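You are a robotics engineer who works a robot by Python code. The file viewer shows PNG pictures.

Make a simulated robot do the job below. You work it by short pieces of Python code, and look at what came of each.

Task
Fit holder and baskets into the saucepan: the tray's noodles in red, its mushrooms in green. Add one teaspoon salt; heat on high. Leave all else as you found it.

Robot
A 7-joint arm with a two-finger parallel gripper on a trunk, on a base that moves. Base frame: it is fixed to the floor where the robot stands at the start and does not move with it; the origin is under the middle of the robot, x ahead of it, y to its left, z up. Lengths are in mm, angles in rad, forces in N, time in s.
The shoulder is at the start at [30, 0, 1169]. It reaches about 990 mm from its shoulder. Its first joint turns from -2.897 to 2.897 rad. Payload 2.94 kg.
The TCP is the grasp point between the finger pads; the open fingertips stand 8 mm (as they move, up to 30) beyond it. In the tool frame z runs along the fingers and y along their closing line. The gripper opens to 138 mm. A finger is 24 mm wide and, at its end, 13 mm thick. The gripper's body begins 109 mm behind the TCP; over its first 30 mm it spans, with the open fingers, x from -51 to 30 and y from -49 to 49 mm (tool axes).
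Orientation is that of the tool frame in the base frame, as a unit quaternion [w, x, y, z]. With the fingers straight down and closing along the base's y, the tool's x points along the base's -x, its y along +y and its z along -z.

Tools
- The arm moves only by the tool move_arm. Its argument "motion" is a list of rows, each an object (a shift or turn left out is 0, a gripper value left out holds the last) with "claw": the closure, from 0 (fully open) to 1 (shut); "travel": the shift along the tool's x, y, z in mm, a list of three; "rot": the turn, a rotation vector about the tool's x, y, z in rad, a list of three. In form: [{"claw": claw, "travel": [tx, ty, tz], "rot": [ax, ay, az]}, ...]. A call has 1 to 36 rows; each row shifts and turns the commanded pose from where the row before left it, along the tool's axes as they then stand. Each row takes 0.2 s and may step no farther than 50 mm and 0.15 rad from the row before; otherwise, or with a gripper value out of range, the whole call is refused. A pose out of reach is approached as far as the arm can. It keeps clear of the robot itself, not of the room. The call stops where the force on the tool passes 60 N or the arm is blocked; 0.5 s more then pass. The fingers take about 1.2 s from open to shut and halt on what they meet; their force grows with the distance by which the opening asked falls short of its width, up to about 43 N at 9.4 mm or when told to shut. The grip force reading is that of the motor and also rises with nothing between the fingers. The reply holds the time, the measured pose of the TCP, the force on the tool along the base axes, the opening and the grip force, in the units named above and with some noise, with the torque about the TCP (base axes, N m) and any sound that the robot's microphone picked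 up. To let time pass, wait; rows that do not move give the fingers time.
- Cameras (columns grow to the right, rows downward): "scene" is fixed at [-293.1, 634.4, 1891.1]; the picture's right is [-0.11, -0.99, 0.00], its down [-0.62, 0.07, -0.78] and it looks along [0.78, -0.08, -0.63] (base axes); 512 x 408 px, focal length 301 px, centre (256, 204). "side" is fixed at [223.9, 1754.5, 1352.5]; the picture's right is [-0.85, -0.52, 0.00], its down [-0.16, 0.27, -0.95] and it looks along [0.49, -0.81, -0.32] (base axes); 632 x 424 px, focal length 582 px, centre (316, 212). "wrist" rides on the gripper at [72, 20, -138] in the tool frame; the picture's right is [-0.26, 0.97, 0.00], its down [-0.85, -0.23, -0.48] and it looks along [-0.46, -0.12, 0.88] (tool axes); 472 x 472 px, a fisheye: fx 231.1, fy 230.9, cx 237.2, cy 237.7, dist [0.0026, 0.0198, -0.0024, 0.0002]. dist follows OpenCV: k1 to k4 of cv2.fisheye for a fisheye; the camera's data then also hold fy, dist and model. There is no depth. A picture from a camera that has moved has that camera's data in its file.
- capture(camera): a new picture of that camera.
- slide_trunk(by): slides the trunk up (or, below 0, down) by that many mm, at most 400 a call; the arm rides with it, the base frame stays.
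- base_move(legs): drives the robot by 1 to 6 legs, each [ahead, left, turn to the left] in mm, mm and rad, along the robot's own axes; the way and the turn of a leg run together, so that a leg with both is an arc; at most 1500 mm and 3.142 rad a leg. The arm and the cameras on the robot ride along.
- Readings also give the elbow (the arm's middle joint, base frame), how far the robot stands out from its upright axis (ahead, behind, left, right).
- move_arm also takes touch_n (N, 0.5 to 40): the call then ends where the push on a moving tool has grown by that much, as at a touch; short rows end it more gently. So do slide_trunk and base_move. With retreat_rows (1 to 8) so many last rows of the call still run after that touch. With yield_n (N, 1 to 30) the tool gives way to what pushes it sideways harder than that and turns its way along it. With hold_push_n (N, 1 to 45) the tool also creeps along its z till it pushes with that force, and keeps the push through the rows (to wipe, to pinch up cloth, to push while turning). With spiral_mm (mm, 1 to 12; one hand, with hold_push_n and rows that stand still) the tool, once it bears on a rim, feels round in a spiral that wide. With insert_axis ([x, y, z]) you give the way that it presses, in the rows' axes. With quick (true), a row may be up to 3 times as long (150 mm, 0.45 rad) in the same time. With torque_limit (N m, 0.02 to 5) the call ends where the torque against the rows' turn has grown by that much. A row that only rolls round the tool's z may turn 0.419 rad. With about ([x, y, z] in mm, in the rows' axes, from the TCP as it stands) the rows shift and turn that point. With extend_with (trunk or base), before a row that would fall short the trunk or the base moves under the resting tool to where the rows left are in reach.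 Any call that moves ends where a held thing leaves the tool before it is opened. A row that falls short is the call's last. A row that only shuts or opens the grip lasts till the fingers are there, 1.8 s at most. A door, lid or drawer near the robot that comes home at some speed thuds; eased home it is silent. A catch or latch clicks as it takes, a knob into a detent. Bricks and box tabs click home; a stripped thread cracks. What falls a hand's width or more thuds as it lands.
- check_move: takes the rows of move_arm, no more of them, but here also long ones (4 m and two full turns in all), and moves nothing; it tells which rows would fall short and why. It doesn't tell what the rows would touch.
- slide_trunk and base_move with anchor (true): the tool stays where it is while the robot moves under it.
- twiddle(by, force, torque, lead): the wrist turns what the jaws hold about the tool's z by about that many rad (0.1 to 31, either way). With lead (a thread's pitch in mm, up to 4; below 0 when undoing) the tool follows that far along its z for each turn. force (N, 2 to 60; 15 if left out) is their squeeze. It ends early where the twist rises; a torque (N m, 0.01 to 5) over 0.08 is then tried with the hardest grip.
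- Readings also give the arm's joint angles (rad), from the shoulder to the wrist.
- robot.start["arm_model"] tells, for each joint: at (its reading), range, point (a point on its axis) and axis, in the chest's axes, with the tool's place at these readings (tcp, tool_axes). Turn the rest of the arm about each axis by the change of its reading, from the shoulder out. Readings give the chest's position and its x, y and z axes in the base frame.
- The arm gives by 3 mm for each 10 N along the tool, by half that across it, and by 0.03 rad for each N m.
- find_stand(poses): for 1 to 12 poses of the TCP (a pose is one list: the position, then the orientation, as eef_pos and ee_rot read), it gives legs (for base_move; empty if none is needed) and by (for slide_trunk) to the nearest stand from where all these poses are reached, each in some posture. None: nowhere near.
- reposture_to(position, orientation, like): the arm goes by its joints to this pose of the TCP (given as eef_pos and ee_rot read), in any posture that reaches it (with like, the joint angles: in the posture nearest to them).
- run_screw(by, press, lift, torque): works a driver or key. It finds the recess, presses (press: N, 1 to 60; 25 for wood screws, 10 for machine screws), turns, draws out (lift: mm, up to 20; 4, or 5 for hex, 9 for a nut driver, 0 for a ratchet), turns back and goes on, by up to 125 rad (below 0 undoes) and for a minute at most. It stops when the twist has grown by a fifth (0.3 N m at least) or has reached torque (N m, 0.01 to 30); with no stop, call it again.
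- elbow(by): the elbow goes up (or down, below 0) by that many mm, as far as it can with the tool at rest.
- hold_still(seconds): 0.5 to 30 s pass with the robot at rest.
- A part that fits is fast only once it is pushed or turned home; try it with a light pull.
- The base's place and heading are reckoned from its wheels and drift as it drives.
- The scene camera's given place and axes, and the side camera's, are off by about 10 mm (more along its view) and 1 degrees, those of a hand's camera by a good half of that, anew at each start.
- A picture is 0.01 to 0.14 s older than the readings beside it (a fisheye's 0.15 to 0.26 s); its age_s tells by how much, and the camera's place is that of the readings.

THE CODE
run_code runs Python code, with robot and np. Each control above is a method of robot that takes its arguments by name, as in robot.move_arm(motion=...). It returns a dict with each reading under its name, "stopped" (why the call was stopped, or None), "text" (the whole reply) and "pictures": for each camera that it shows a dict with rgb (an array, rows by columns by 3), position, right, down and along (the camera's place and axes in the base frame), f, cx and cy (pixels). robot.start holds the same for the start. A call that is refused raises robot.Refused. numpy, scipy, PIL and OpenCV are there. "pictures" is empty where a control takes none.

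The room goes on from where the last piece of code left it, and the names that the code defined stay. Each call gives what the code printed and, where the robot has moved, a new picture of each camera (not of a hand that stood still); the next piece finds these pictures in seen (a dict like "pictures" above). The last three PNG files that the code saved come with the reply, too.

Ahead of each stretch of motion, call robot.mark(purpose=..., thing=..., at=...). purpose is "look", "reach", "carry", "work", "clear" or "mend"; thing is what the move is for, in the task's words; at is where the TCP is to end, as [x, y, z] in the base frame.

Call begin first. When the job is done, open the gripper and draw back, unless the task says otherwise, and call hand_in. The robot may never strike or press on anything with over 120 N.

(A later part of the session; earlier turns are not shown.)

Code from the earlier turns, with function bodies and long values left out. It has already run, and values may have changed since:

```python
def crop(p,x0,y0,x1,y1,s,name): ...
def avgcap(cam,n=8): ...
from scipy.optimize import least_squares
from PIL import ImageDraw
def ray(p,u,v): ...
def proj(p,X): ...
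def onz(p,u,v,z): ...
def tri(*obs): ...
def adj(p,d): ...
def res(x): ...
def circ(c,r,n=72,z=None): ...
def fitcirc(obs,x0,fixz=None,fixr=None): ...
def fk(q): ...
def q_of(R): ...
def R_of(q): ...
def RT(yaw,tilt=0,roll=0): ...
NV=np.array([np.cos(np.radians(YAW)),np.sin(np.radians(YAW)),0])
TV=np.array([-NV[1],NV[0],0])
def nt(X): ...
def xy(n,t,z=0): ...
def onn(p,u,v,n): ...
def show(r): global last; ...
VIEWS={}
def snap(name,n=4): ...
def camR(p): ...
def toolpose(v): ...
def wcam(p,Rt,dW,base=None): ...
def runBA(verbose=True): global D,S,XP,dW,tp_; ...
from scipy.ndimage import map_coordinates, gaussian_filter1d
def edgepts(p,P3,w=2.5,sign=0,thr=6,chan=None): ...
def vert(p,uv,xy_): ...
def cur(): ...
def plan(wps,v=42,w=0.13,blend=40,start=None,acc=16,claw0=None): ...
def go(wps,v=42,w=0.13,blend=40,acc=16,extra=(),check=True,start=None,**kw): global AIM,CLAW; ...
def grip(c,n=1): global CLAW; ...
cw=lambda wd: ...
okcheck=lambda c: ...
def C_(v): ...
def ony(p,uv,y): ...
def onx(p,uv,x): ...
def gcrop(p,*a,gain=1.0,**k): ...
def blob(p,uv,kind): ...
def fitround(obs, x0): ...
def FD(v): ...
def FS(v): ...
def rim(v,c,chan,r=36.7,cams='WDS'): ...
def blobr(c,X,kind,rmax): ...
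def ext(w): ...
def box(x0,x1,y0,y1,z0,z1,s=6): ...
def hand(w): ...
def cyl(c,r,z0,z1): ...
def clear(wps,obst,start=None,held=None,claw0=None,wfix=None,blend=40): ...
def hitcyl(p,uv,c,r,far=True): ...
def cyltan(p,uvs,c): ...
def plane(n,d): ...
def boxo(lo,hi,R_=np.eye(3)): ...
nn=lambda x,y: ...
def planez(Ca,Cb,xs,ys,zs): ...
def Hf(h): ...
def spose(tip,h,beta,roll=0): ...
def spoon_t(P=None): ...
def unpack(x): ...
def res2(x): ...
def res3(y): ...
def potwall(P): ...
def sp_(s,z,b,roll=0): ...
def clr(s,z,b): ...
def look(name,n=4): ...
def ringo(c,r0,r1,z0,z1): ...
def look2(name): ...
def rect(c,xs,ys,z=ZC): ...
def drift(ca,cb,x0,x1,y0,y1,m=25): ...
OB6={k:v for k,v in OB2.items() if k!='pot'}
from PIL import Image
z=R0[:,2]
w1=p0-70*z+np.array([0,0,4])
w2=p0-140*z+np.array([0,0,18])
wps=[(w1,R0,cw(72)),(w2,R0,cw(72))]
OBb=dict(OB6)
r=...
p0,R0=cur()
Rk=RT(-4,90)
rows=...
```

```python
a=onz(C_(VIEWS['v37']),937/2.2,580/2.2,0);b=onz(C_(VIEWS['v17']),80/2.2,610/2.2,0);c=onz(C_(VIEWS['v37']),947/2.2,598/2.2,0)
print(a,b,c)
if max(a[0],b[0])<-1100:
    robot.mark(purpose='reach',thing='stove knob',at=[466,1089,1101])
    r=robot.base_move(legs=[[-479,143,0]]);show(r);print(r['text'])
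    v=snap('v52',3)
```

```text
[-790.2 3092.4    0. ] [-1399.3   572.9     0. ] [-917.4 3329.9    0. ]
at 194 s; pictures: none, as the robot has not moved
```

```python
robot.mark(purpose='reach',thing='stove knob',at=[466,1089,1101])
r=robot.base_move(legs=[[-479,143,0]]);show(r);print(r['text'])
v=snap('v52',3)
```

```text
stopped: None | t 197.4 | pos [ 469.4 1095.2 1102.2] nt [ 391.9 1125.3 1102.2] | q [0.344, 0.4, 0.833, -0.167] | F [-0.4, 0.0, -0.4] M [0.02, 0.0, 0.0] | w 71.8 gf 0.0
clock: 197.4
eef_pos: [469.4, 1095.2, 1102.2]
ee_rot: [0.344, 0.4, 0.833, -0.167]
force: [-0.4, 0.0, -0.4]
moment: [0.02, 0.0, 0.0]
width: 71.8
grasp_force: 0.0
joint angles: [-0.333, 0.974, -0.7, 1.189, -0.099, 0.602, 1.025]
elbow: [28.6, 1338.6, 1399.0]
trunk travel left (down, up): [-440.0, 13.0]
robot x, y, heading: [-301.4, 1251.9, 0.018]
stands out: [824.0, 283.0, 283.0, 283.0]
chest position: [-302.4, 1252.9, 1220.1]
chest axes: [[0.9998, 0.0208, 0.0002], [-0.0208, 0.9998, 0.0], [-0.0002, 0.0, 1.0]]
stops so far: 1
at 197 s; pictures: scene, wrist, side
```

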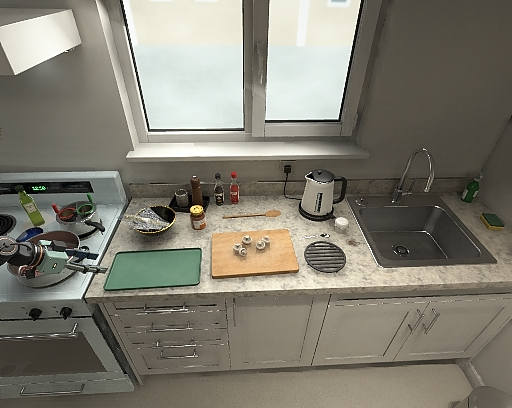

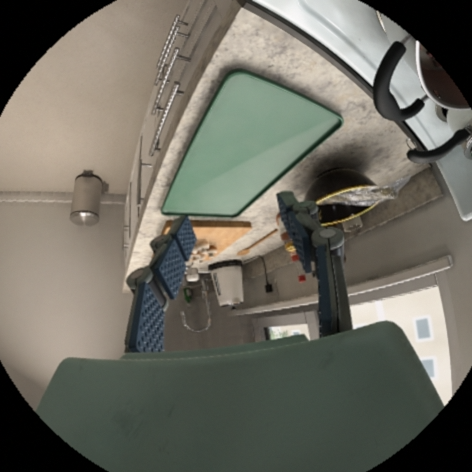

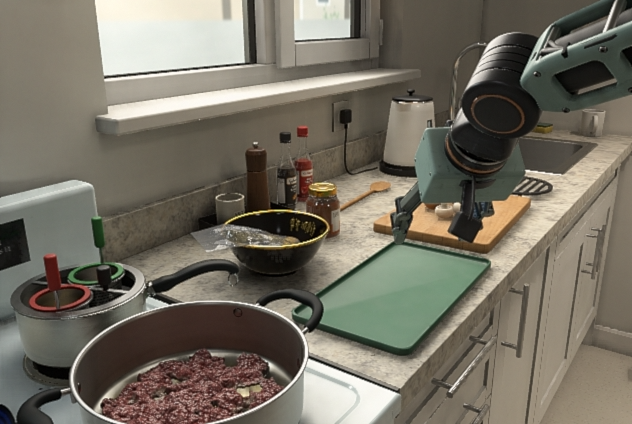

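```python
v=VIEWS['v52'];v['S']=avgcap('scene',12)[0]
s=FS(v);c=C_(v)
gcrop(s,10,292,95,345,12,'a.png',step=5,gain=1.6,gamma=0.8)
gcrop(c,130,0,400,240,4,'b.png',step=20)
gcrop(s,80,235,215,305,8,'c.png',step=5)
```

```text
at 197 s; pictures: a.png, b.png, c.png
```

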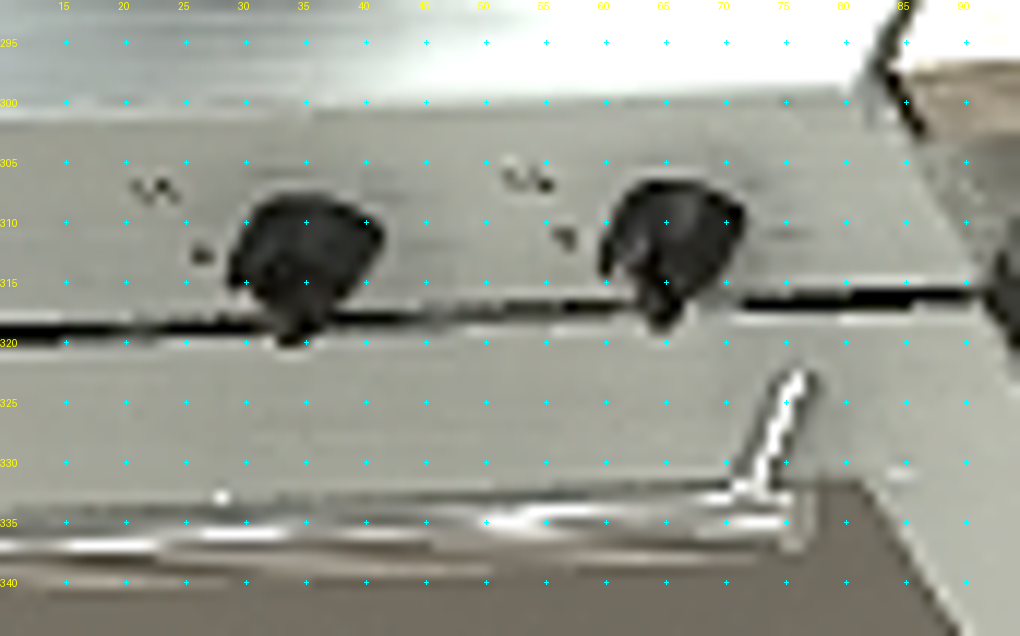

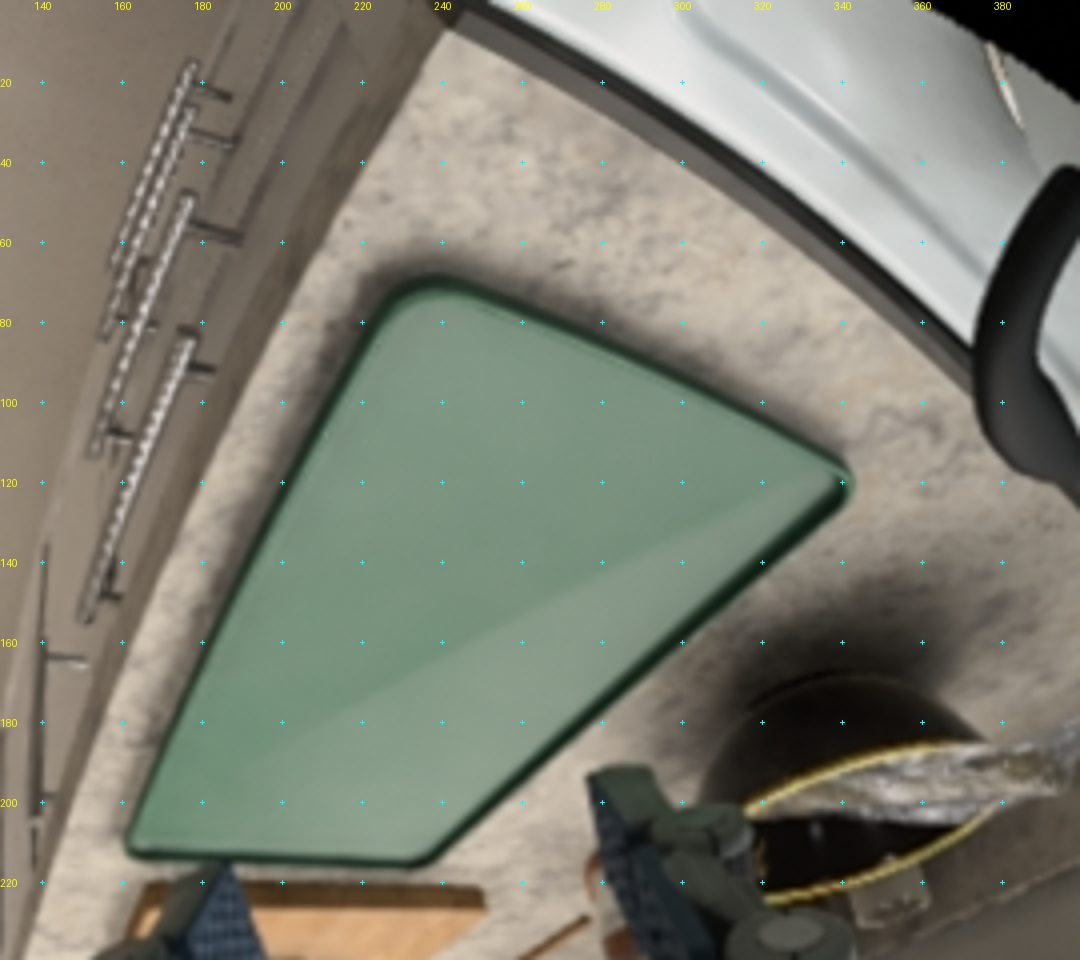

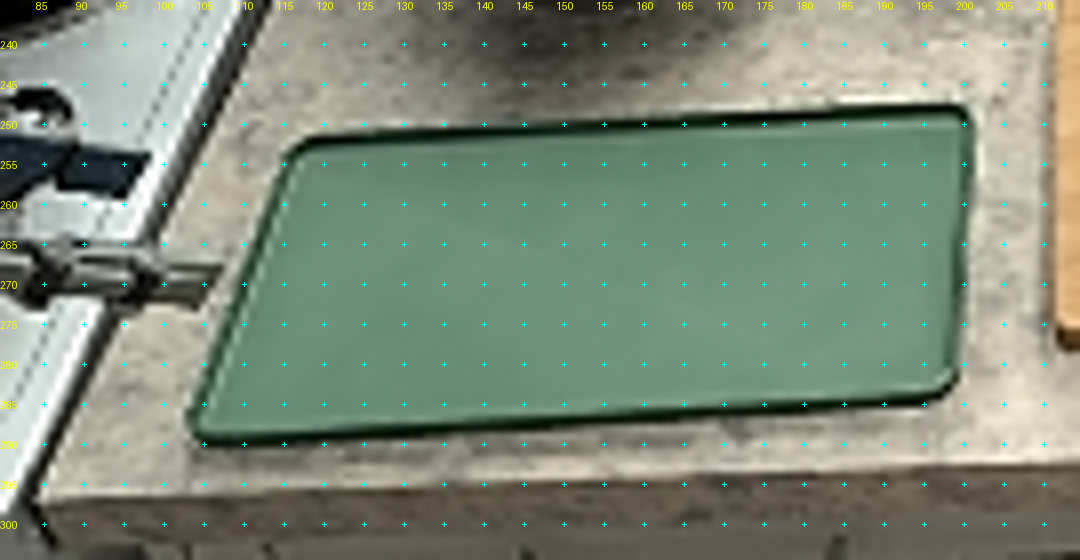

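```python
print('corner W',onz(c,241.5,6.5,916.5),'S',onz(s,84.5,296.7,916.5))
e=[onz(c,*q,916.5) for q in ((241.5,6.5),(205,70),(170,144),(145,209))];print(e, np.degrees(np.arctan2(e[0][0]-e[-1][0],e[0][1]-e[-1][1])))
print(drift(C_(VIEWS['v17']),c,480,640,1110,1150,m=35),drift(C_(VIEWS['v18']),c,480,640,1110,1150,m=35))
t1=onz(s,12,301.6,916);t2=onz(s,79,298.8,916);print(t1,t2,nt(t1),nt(t2))
n0=nt(t2)[0]
for nm,q,dn in (('k2 skirt',(35.6,311.6),-3),('k2 face',(34.8,314),-15),('k2 fin bottom',(33.8,320),-35),('k1',(66.2,310.3),-3),('post',(76.5,322.5),0),('gap',(50,317.5),0)):
    print(nm,onn(s,*q,n0+dn))
zp=onn(s,76.5,322.5,n0)[2]
print('bar',onz(s,72.5,334,zp),onz(s,20,337,zp))
```

```text
corner W [ 465.2 1185.7  916.5] S [ 469.3 1174.6  916.5]
[array([ 465.2, 1185.7,  916.5]), array([ 463.4, 1104. ,  916.5]), array([459.5, 972.1, 916.5]), array([451.4, 755.2, 916.5])] 1.836105157034546
(0, 10, 0.88) (-2, 6, 0.54)
[ 472.8 1431.3  916. ] [ 462. 1192.  916.] [ 371.8 1460.8  916. ] [ 377.8 1221.3  916. ]
k2 skirt [ 472.  1377.8  844.6]
k2 face [ 459.8 1374.3  847.2]
k2 fin bottom [ 439.6 1372.3  838.7]
k1 [ 463.9 1261.6  848.6]
post [ 466.4 1254.5  757.7]
gap [ 472.6 1343.4  797.7]
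bar [ 417.  1252.5  757.7] [ 424.  1448.7  757.7]
at 197 s; pictures: none, as the robot has not moved
```

```python
Rk=RT(-2.5,90)
pk=np.array([378,1391,848.])
wp=[(np.array([372,1300,950.]),RT(-16,76),cw(50)),(pk,Rk,cw(42))]
OB7={'counter':boxo([460,0,0],[1100,1185,917]),'stove':boxo([458,1190,0],[1100,2000,920]),'k2':boxo([432,1360,818],[470,1415,872]),'k1':boxo([427,1245,818],[470,1300,872]),'bar':boxo([400,1230,745],[430,1900,785]),'big':OB6['big'],'bigh':OB6['bigh']}
cl=clear(wp,OB7);print(cl)
if min(x[0] for x in cl.values())>15:
    robot.mark(purpose='reach',thing='stove knob',at=pk.tolist())
    r=go(wp,blend=90)
    v=snap('v53',4);c=C_(v)
    gcrop(c,0,0,472,472,2,'a.png',step=0)
    gcrop(c,130,120,350,300,5,'b.png',step=10,gain=1.3,gamma=0.8)
```

```text
{'counter': (78.7, 'fingers', 0.46), 'stove': (46.6, 'fingers', 0.77), 'k2': (22.5, 'fingers', 0.9), 'k1': (31.9, 'fingers', 0.83), 'bar': (51.0, 'fingers', 0.98), 'big': (83.1, 'fingers', 0.42), 'bigh': (63.4, 'fingers', 0.23)}
12 rows; every row is in reach
stopped: None | t 201.1 | pos [ 377.2 1390.7  845.5] nt [ 279.3 1413.6  845.5] | q [0.707, 0.017, 0.707, -0.017] | F [-0.1, 0.7, -0.6] M [0.0, 0.0, -0.02] | w 43.2 gf 0.0
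["joints allow a turn about the tool's z of: [4.014, -1.222]", 'stops so far: 1']
  err [-1.1 -0.5 -1.8] [ 0.11  0.06 -0.11] joints [-1.052, 1.827, -0.745, 1.562, 1.054, -1.007, 0.571]
at 201 s; pictures: scene, wrist, side, a.png, b.png
```

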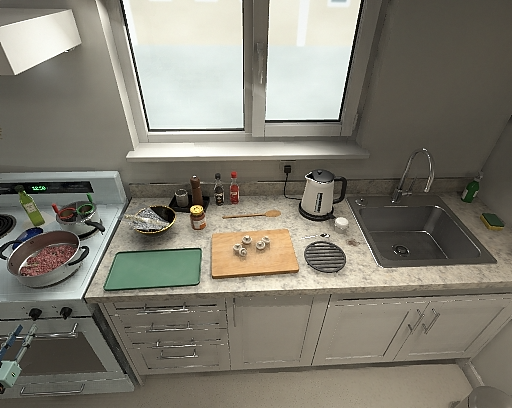

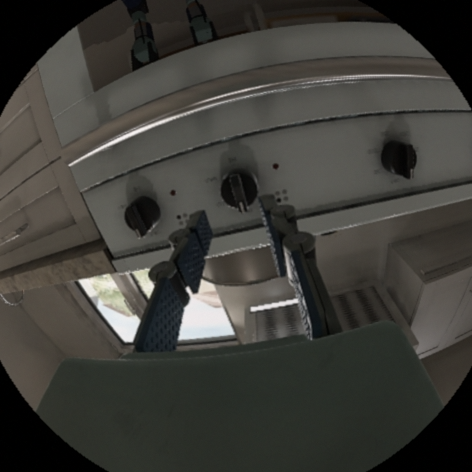

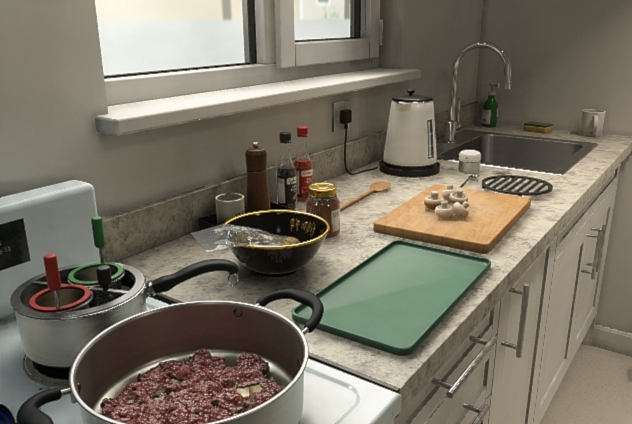

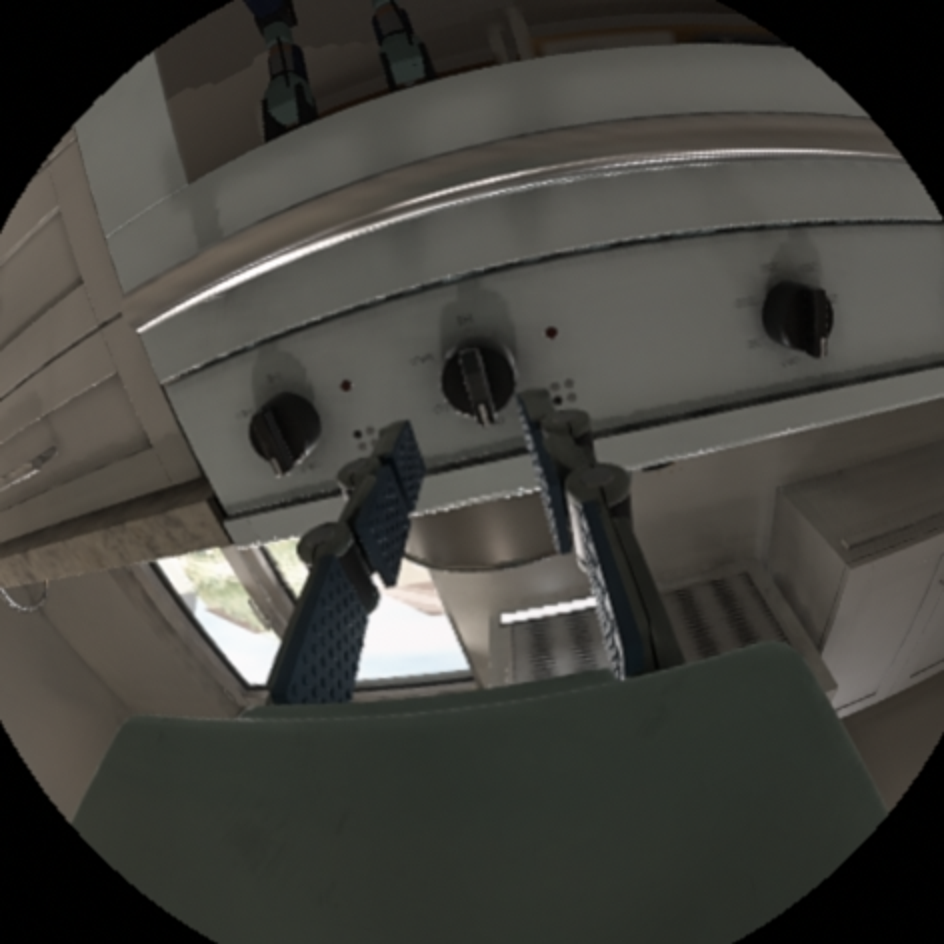

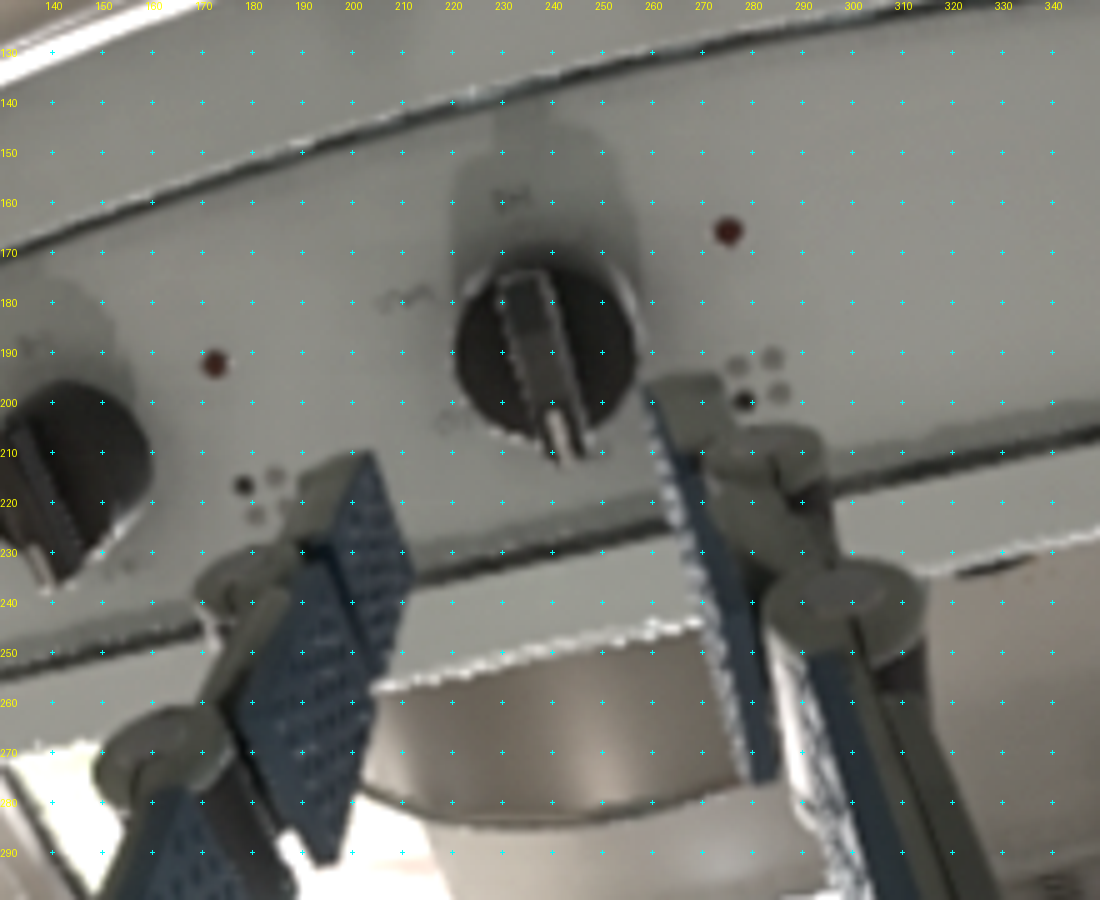

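```python
v=VIEWS['v53'];v['W']=avgcap('wrist',24)[0];c=C_(v);s=FS(VIEWS['v52'])
s2=dict(s);s2['position']=np.array(s['position'])+[0,10,0]
for nm,a,b in (('lamp2',(275.3,165.7),(26.4,312.7)),('lamp1',(172.5,192.2),(56.6,311.3)),('dot2',(278.3,199.6),(23.2,307)),('dot1',(178.3,216.6),(55,306.8))):
    print(nm,tri((c,*a),(s2,*b)))
def panel(c,P0,yaw,name,hw=75,hh=60,sc=7,lo=None,hi=None):
    T=np.array([-np.sin(np.radians(yaw)),np.cos(np.radians(yaw)),0])
    U,V=np.meshgrid(np.arange(-hw,hw,1/sc),np.arange(-hh,hh,1/sc))
    X=np.array(P0)-U.ravel()[:,None]*T-V.ravel()[:,None]*np.array([0,0,1.])
    q=proj(c,X)
    im=np.stack([map_coordinates(c['rgb'][...,k].astype(float),[q[:,1],q[:,0]],order=3).reshape(U.shape) for k in range(3)],-1)
    if lo is not None: im=(im-lo)/(hi-lo)*255
    im=Image.fromarray(np.clip(im,0,255).astype(np.uint8));d=ImageDraw.Draw(im)
    for u in range(-hw//10*10,hw,10):
        d.text(((u+hw)*sc-6,0),str(u),fill=(255,255,0))
        for w in range(-hh//10*10,hh,10):
            x,y=(u+hw)*sc,(w+hh)*sc;d.line([x-2,y,x+2,y],fill=(0,255,255));d.line([x,y-2,x,y+2],fill=(0,255,255))
    for w in range(-hh//10*10,hh,10): d.text((0,(w+hh)*sc-5),str(-w),fill=(255,255,0))
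    im.save(name)
panel(c,[473,1388,845],-2.5,'a.png',lo=50,hi=120)
panel(c,[473,1388,845],-2.5,'b.png',lo=0,hi=100,hw=40,hh=50,sc=11)
panel(c,[473,1420,845],-2.5,'c.png',lo=10,hi=130,hw=230,hh=70,sc=3.5)
```

```text
lamp2 (array([ 480.6, 1432.6,  830.7]), array([1.5, 1.5]))
lamp1 (array([ 474.6, 1316.4,  831.4]), array([0.8, 0.8]))
dot2 (array([ 479.7, 1427.8,  869.4]), array([1.9, 1.9]))
dot1 (array([ 474.6, 1311.8,  861.5]), array([0.2, 0.2]))
at 201 s; pictures: a.png, b.png, c.png
```

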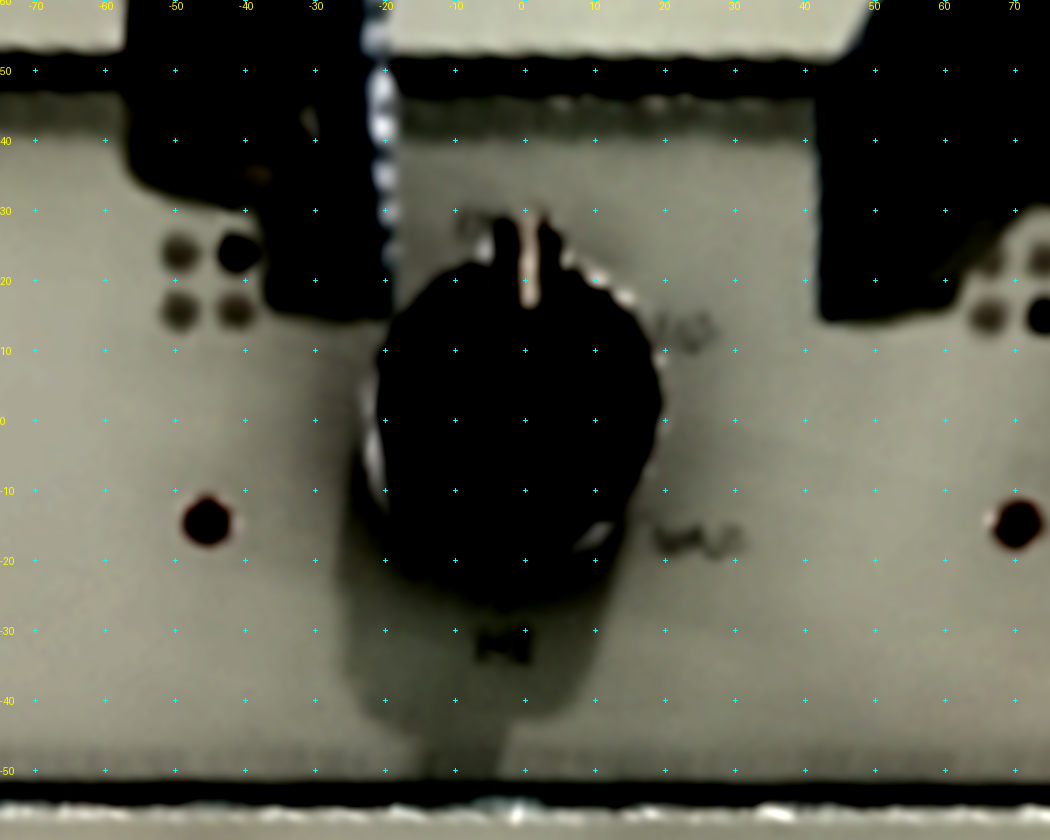

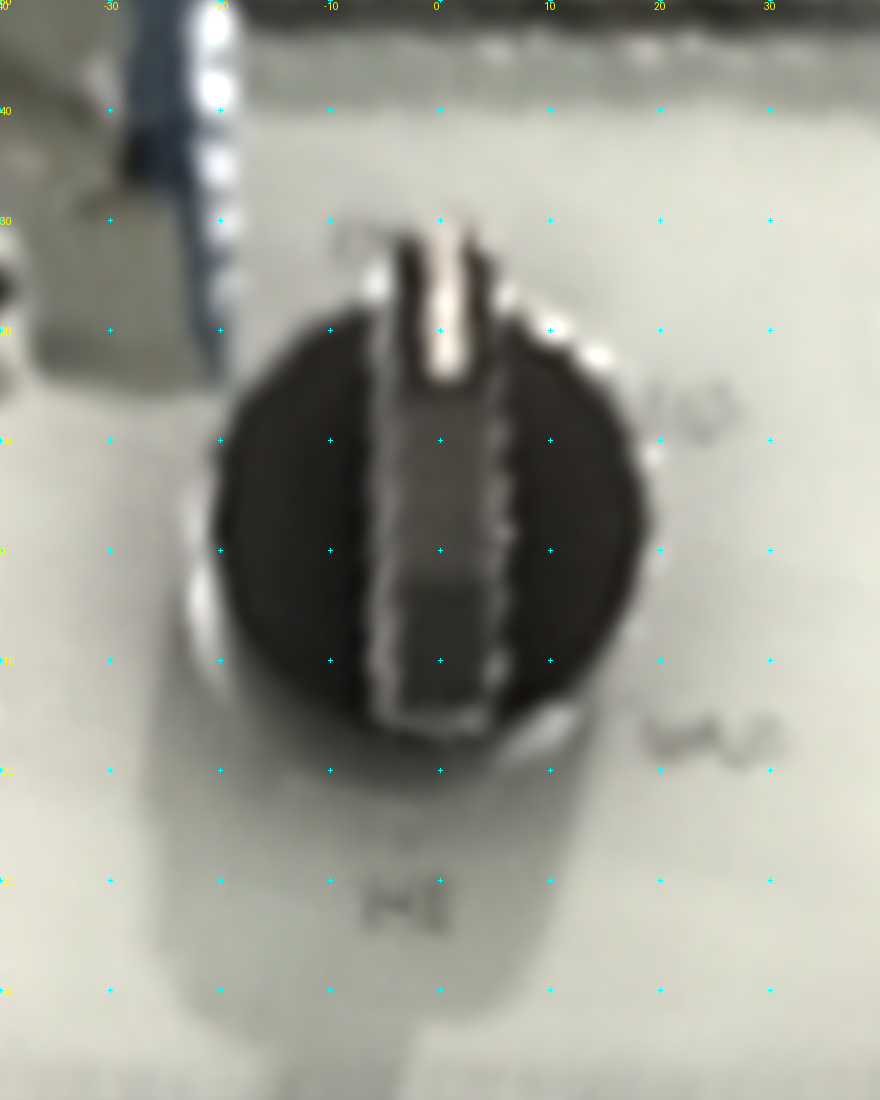

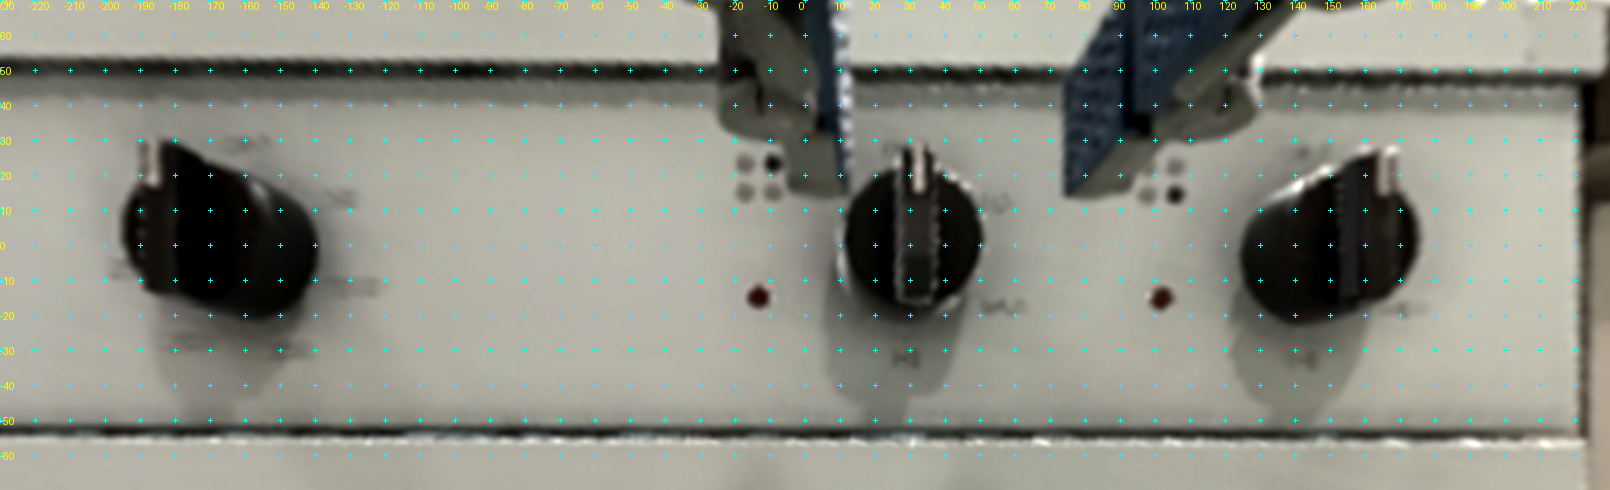

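```python
def PP(P0,u,w,yaw=-2.5):
    T=np.array([-np.sin(np.radians(yaw)),np.cos(np.radians(yaw)),0]);return proj(c,(np.array(P0)-u*T+[0,0,w])[None])[0]
# panel yaw from the level gap lines
def fitline(px):
    d=np.array([ray(c,*q)[1] for q in px]);n=np.linalg.svd(d)[2][-1];return n,np.abs(d@n).max()*231
g=c['rgb'].mean(2)
L=[]
for w0,us in ((-53,range(-220,210,10)),(50,list(range(-220,-40,10))+list(range(25,70,10))+list(range(150,210,10)))):
    px=[]
    for u in us:
        ws=np.arange(w0-5,w0+5,0.1);q=np.array([PP([473,1420,845],u,w) for w in ws]);val=gaussian_filter1d(map_coordinates(g,[q[:,1],q[:,0]],order=3),12)
        px.append(q[val.argmin()])
    n,e=fitline(px);L.append(n);t=np.cross(n,[0,0,1]);t*=np.sign(t[1]);print(e,np.degrees(np.arctan2(t[0],t[1])))
t=np.cross(*L);t/=np.linalg.norm(t)*np.sign(t[1]);print('dir',np.degrees(t[[0,2]]))
yaw=-2.7;N=np.array([np.cos(np.radians(yaw)),np.sin(np.radians(yaw)),0]);T=np.array([-N[1],N[0],0])
npan=np.array([480.2,1430,850])@N
def onp(q,n):
    o,d=ray(c,*q);return o+d*(n-o@N)/(d@N)
K=onp(PP([473,1388,845],-3,-2.2),npan);print('axis at panel',K)
for nm,hi,ptr in (('k1',(143.5,-33),(165.5,20)),('k2',(29,-32),(32.5,20))):
    A=onp(PP([473,1420,845],*hi),npan);o,d=ray(c,*PP([473,1420,845],*ptr));X=o+d*((A-o)@T)/(d@T);print(nm,A,X,'stands out',npan-X@N)
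# overlay model
def knobpts(K,r=18.5,hc=18,hf=32,lf=19.5,wf=4.7):
    a=np.linspace(0,2*np.pi,24,endpoint=False);Z=np.array([0,0,1.])
    P=[K-h*N+rr*(np.cos(x)*T+np.sin(x)*Z) for h,rr in((0,r),(hc,r)) for x in a]
    P+=[K-hf*N+sy*wf*T+z*Z for sy in(-1,1) for z in np.linspace(-lf,lf,9)]
    return np.array(P)
K1=K-115.8*T;K3=K+192*T
gcrop(c,115,185,170,245,16,'a.png',step=0,pts=proj(c,knobpts(K1)),gain=2.5,gamma=0.7)
gcrop(c,210,160,270,220,16,'b.png',step=0,pts=proj(c,knobpts(K)),gain=2.5,gamma=0.7)
gcrop(c,370,130,430,190,16,'c.png',step=0,pts=proj(c,knobpts(K3)),gain=2.5,gamma=0.7)
print(last['elbow'])
```

```text
0.6096716481184845 -0.286843700222093
0.33039151375101605 1.4143562847602695
dir [1.7 0.1]
axis at panel [ 478.3 1390.4  844.2]
k1 [ 472.8 1273.   812.9] [ 437.5 1274.6  854.4] stands out 35.34352078830278
k2 [ 478.3 1390.3  814. ] [ 435.5 1392.3  851.8] stands out 42.83985510864585
[-88.0, 1540.2, 1104.3]
at 201 s; pictures: a.png, b.png, c.png
```

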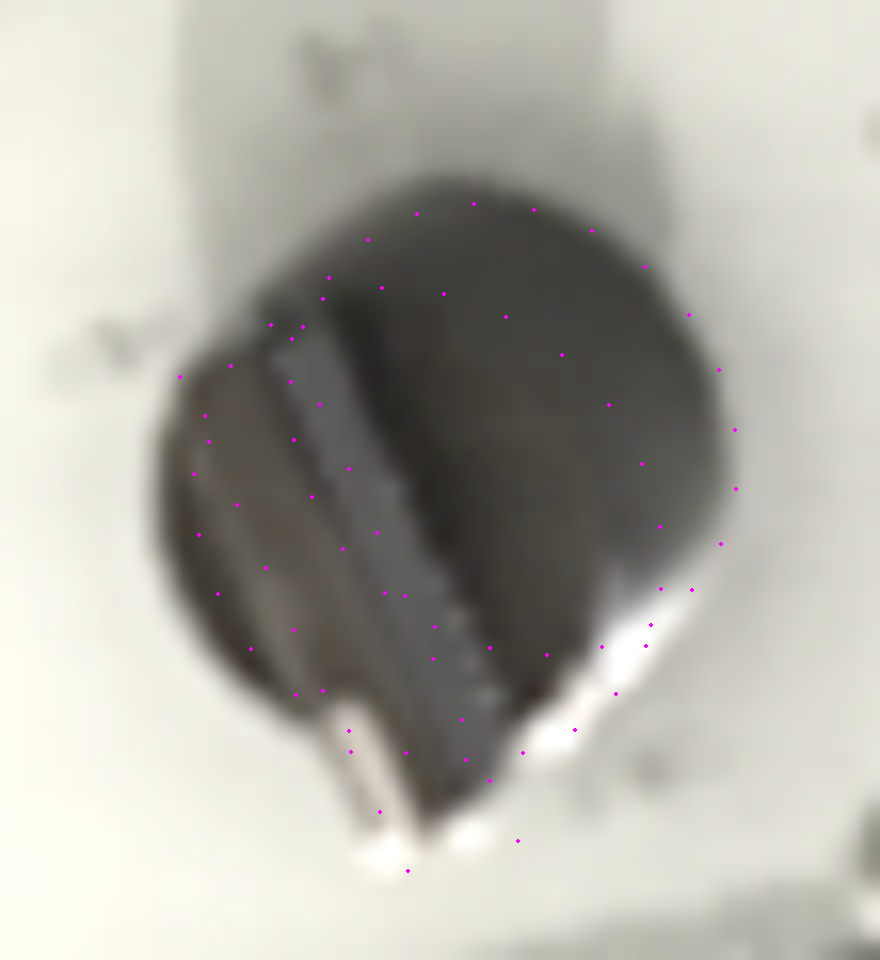

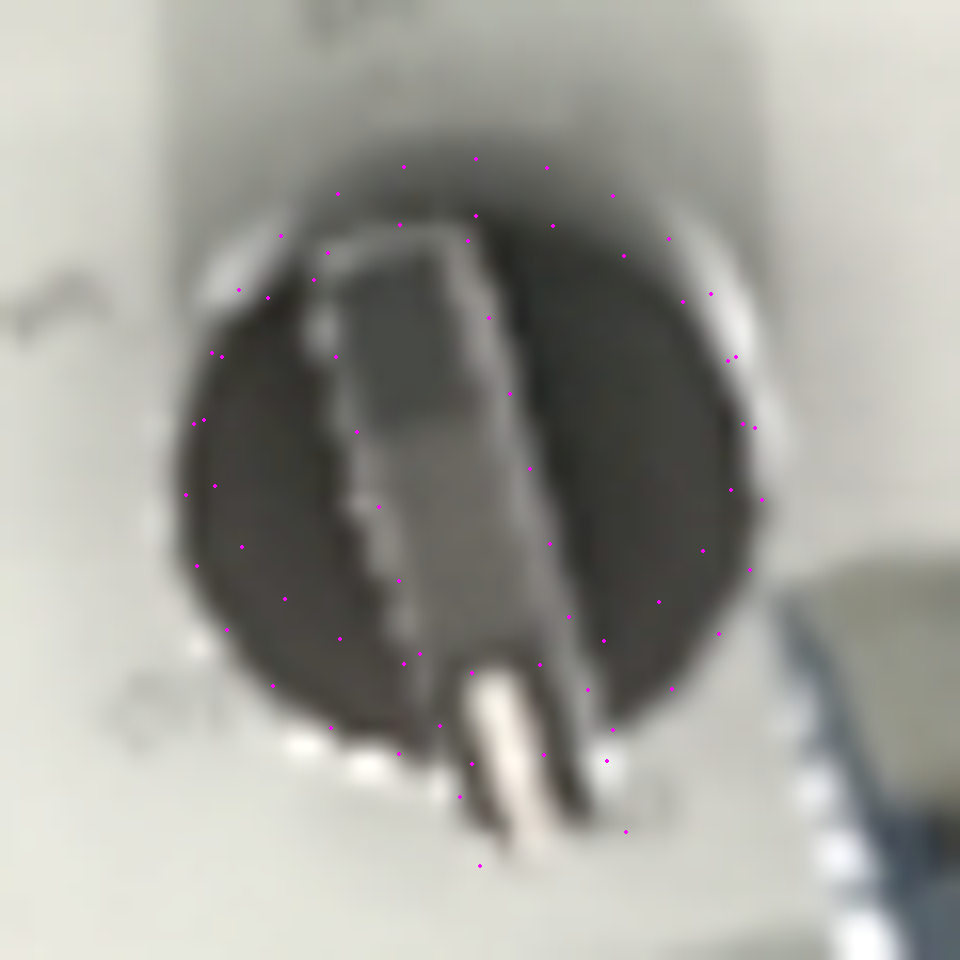

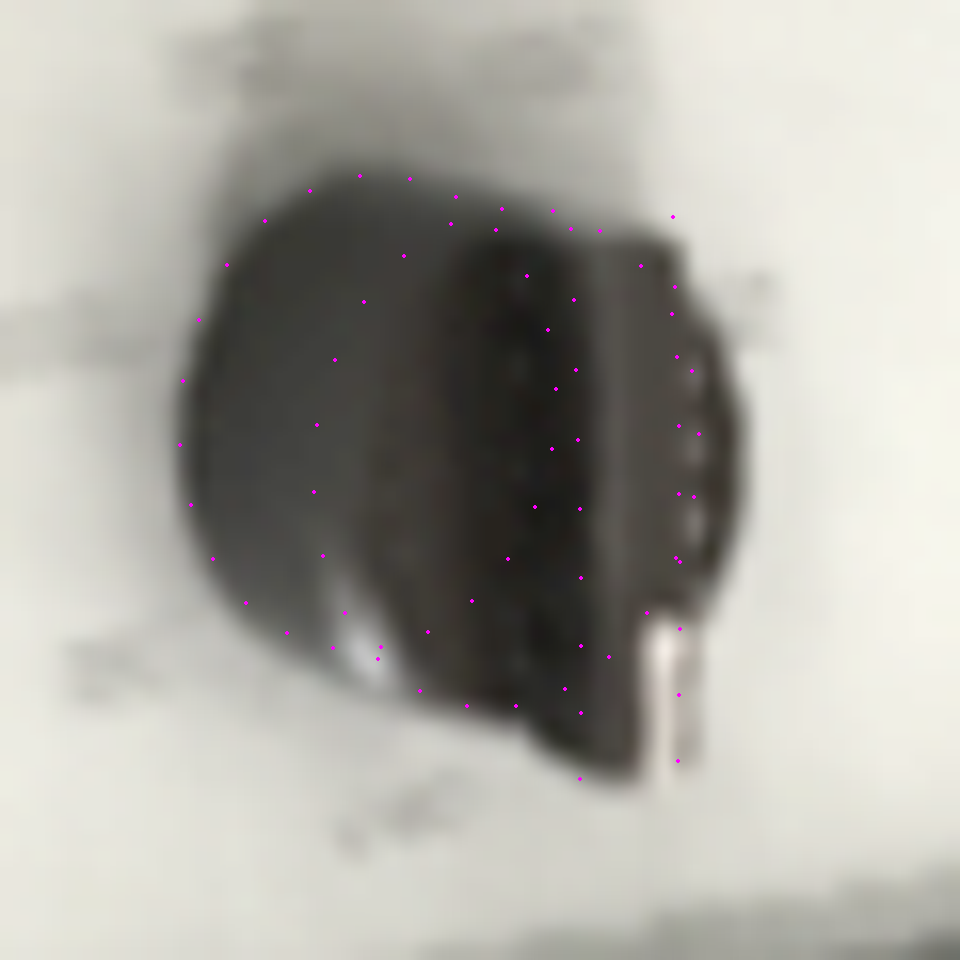

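```python
yaw=-2.2;N=np.array([np.cos(np.radians(yaw)),np.sin(np.radians(yaw)),0]);T=np.array([-N[1],N[0],0])
K=np.array([478.3,1390.6,842.8])
pg=K-38.5*N;Rg=RT(yaw,90,-55)
wp=[(pg-24*N,RT(yaw,90,-50),cw(54)),(pg,Rg,cw(54))]
OB8={'panel':plane(N,K@N),'top':boxo([462,1190,890],[1100,2000,922]),'k1':OB7['k1'],'bar':OB7['bar']}
cl=clear(wp,OB8);print(cl)
robot.mark(purpose='reach',thing='stove knob',at=pg.round().tolist())
r=go(wp,w=0.145)
v=snap('v54',8);c2=C_(v)
gcrop(c2,150,140,340,300,6,'a.png',step=10,pts=proj(c2,knobpts(K,18,24,34.5,17.5,4.5)),gain=2,gamma=0.8)
```

```text
{'panel': (9.9, 'fingers', 0.97), 'top': (7.6, 'fingers', 0.97), 'k1': (50.8, 'fingers', 0.74), 'bar': (5.8, 'fingers', 0.97)}
9 rows; every row is in reach
stopped: None | t 203.3 | pos [ 441.1 1392.1  843.4] nt [ 342.9 1419.5  843.4] | q [0.62, -0.317, 0.632, -0.34] | F [0.6, -0.1, -0.3] M [-0.01, -0.03, 0.0] | w 51.5 gf 0.1
["joints allow a turn about the tool's z of: [4.887, -2.618]", 'stops so far: 1']
  err [ 1.3 -0.2 -0.1] [-0.34  0.01  0.13] joints [-0.904, 1.854, -0.803, 1.337, 1.018, -0.937, -0.487]
at 203 s; pictures: scene, wrist, side, a.png
```

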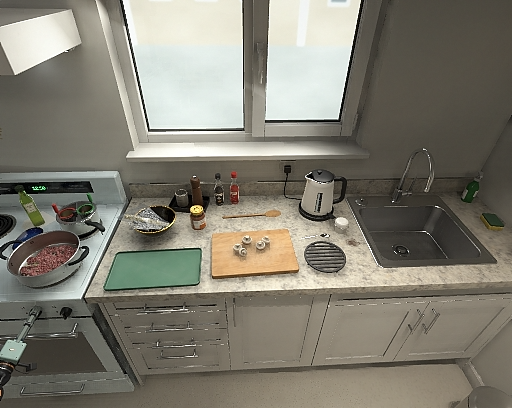

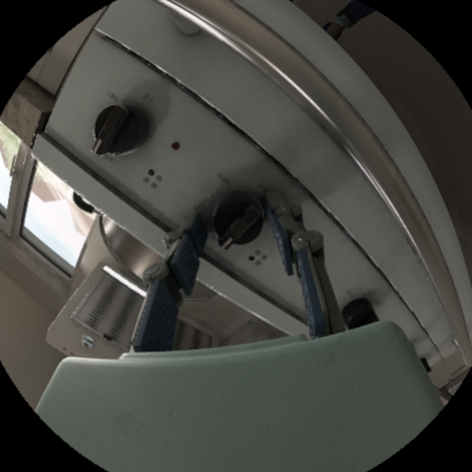

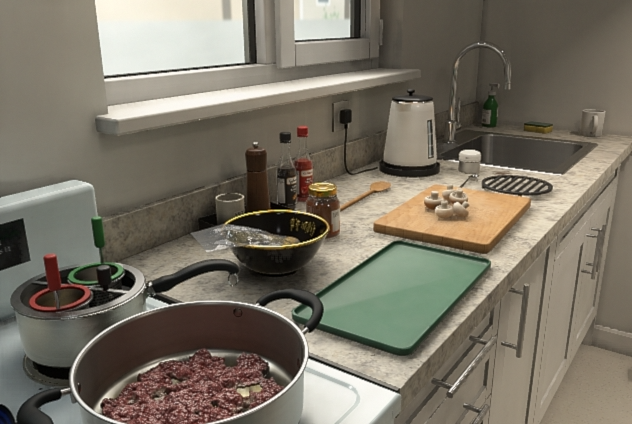

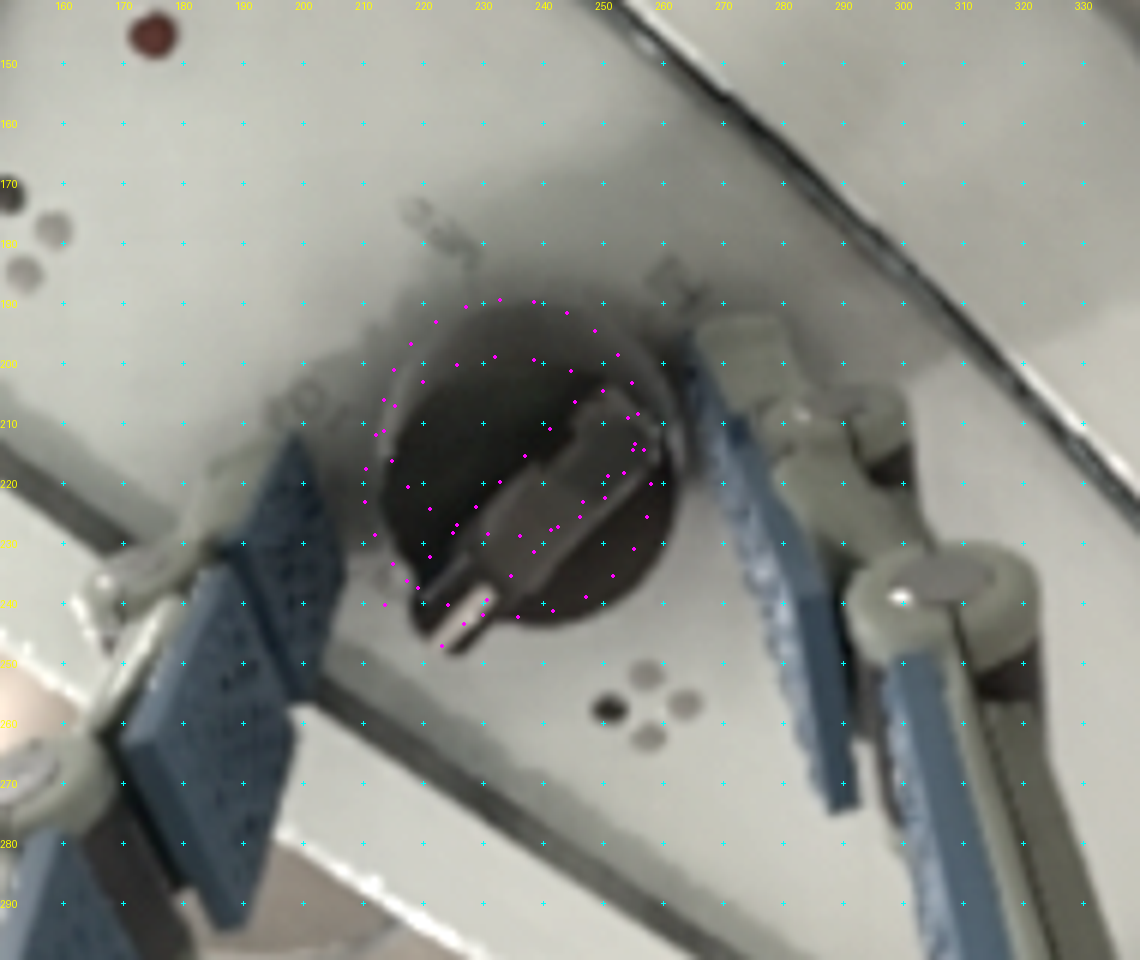

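```python
X={}
for nm,a,b in (('lamp1',(172.5,192.2),(175,145.3)),('dot2',(278.3,199.6),(251,257.6)),('dot1',(178.3,216.6),(150.7,172)),('HI',(232,159.2),(262.3,187.2)),('MED',(210.5,179.2),(223.2,178.3)),('LO',(221,203.2),(200.5,207.5)),('ptr',(240.3,201.2),(231.3,237.8))):
    X[nm],e=tri((c,*a),(c2,*b));print(nm,X[nm],e)
p,R_=cur()
# fit the knob's front circle in this view
pts=[(213,222),(215.5,212),(222,203.5),(232,199.3),(243,199.6),(262,221),(260,231),(254,239),(244,243.6),(236,243.6),(214.5,230)]
for hc in (22,24,26):
    Q=[]
    for q in pts:
        o,d=ray(c2,*q);Q.append(o+d*(K@N-hc-o@N)/(d@N))
    Q=(np.array(Q)-p)@R_
    f=least_squares(lambda x:np.hypot(Q[:,0]-x[0],Q[:,1]-x[1])-x[2],[0,0,18]);print(hc,f.x,np.abs(f.fun).max(),Q[:,2].mean())
print('from labels',((X['HI']+[0,0,30])-p)@R_)
bar=[np.array([x,1390,z])+t*T for x,z in ((423,758),) for t in range(-100,200,20)]
gcrop(c,0,0,472,300,2,'a.png',step=20,pts=proj(c,np.array(bar)),gain=1.5);gcrop(c2,0,0,472,360,2,'b.png',step=20,pts=proj(c2,np.array(bar)),gain=1.5)
```

```text
lamp1 [ 461.9 1321.2  827.8] [0.3 0.3]
dot2 [ 469.5 1429.1  865.6] [0.9 0.9]
dot1 [ 461.6 1317.6  856.4] [0.5 0.5]
HI [ 466.6 1392.   811.4] [0.4 0.4]
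MED [ 465.4 1364.9  825.7] [0.6 0.6]
LO [ 470.9 1366.7  857. ] [0.3 0.3]
ptr [ 434.2 1393.   846.4] [0.4 0.4]
22 [-2.5  2.2 19. ] 0.3775264321452454 15.152333840136588
24 [-1.6  2.4 18.8] 0.3728087307060868 13.151042961142803
26 [-0.7  2.7 18.5] 0.36809106683571713 11.149752082149044
from labels [-0.1  1.7 25.4]
at 203 s; pictures: a.png, b.png
```

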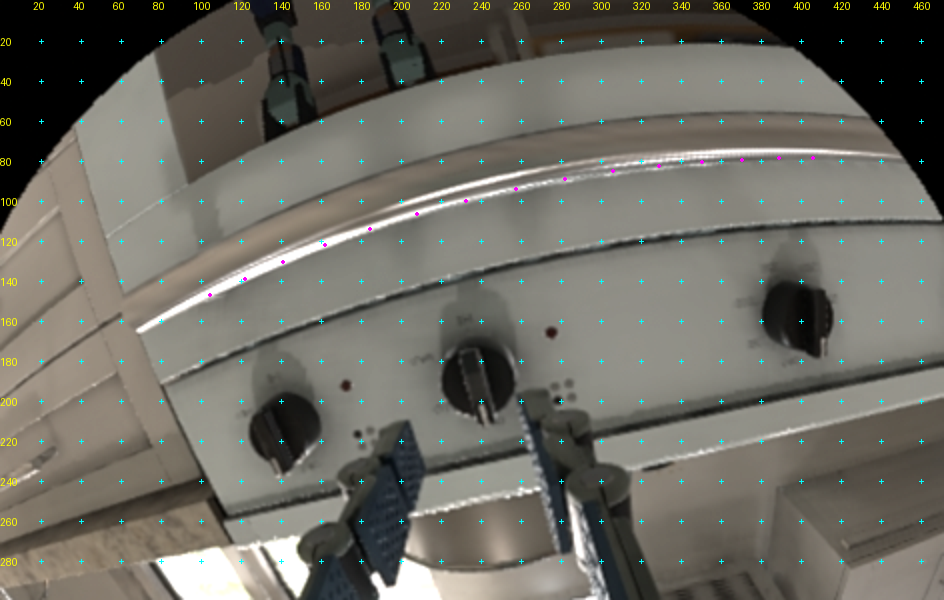

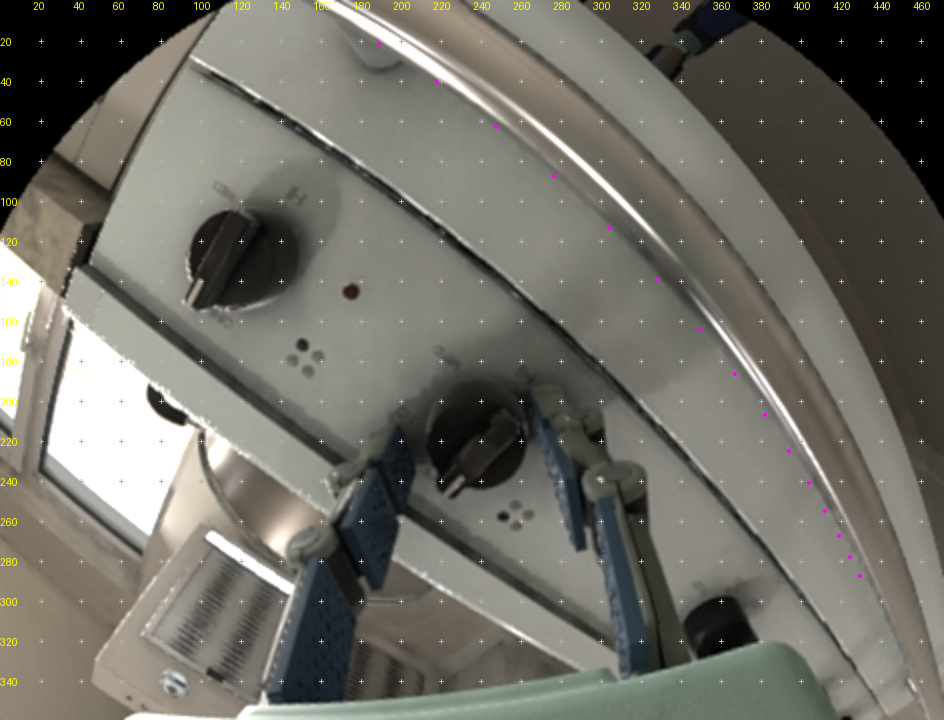

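```python
p,R_=cur()
print(proj(c2,np.array([[12,-25.75,29],[12,25.75,29]])@R_.T+p))
d=np.array([0,0.2,-2.3])-2.5*N
robot.mark(purpose='reach',thing='stove knob',at=(p+d).round().tolist())
r=robot.move_arm(motion=[{'claw':cw(44),'travel':(R_.T@d).tolist()},{'claw':cw(30)},{'claw':cw(30)}]);CLAW=cw(30);show(r);print(r['text'])
v=snap('v55',4);c3=C_(v)
gcrop(c3,150,140,340,300,6,'a.png',step=10,gain=2,gamma=0.8)
```

```text
[[199.9 207.7]
 [262.1 192.4]]
stopped: None | t 204.2 | pos [ 439.7 1393.4  842.3] nt [ 341.4 1420.7  842.3] | q [0.62, -0.318, 0.632, -0.339] | F [2.9, 1.9, 0.5] M [-0.01, -0.13, -0.14] | w 38.4 gf 36.2
clock: 204.2
eef_pos: [439.7, 1393.4, 842.3]
ee_rot: [0.62, -0.318, 0.632, -0.339]
force: [2.9, 1.9, 0.5]
mean force: [2.49, 1.72, -0.23]
moment: [-0.01, -0.13, -0.14]
width: 38.4
grasp_force: 36.2
joint angles: [-0.908, 1.855, -0.801, 1.339, 1.018, -0.939, -0.483]
elbow: [-52.6, 1510.1, 1099.5]
joints allow a turn about the tool's z of: [4.887, -2.618]
trunk travel left (down, up): [-440.0, 13.0]
robot x, y, heading: [-301.8, 1252.1, 0.018]
stands out: [776.0, 283.0, 322.0, 283.0]
chest position: [-302.7, 1254.2, 1220.0]
chest axes: [[0.9998, 0.0208, -0.0003], [-0.0208, 0.9998, -0.0002], [0.0003, 0.0002, 1.0]]
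stops so far: 1
at 204 s; pictures: scene, wrist, side, a.png
```

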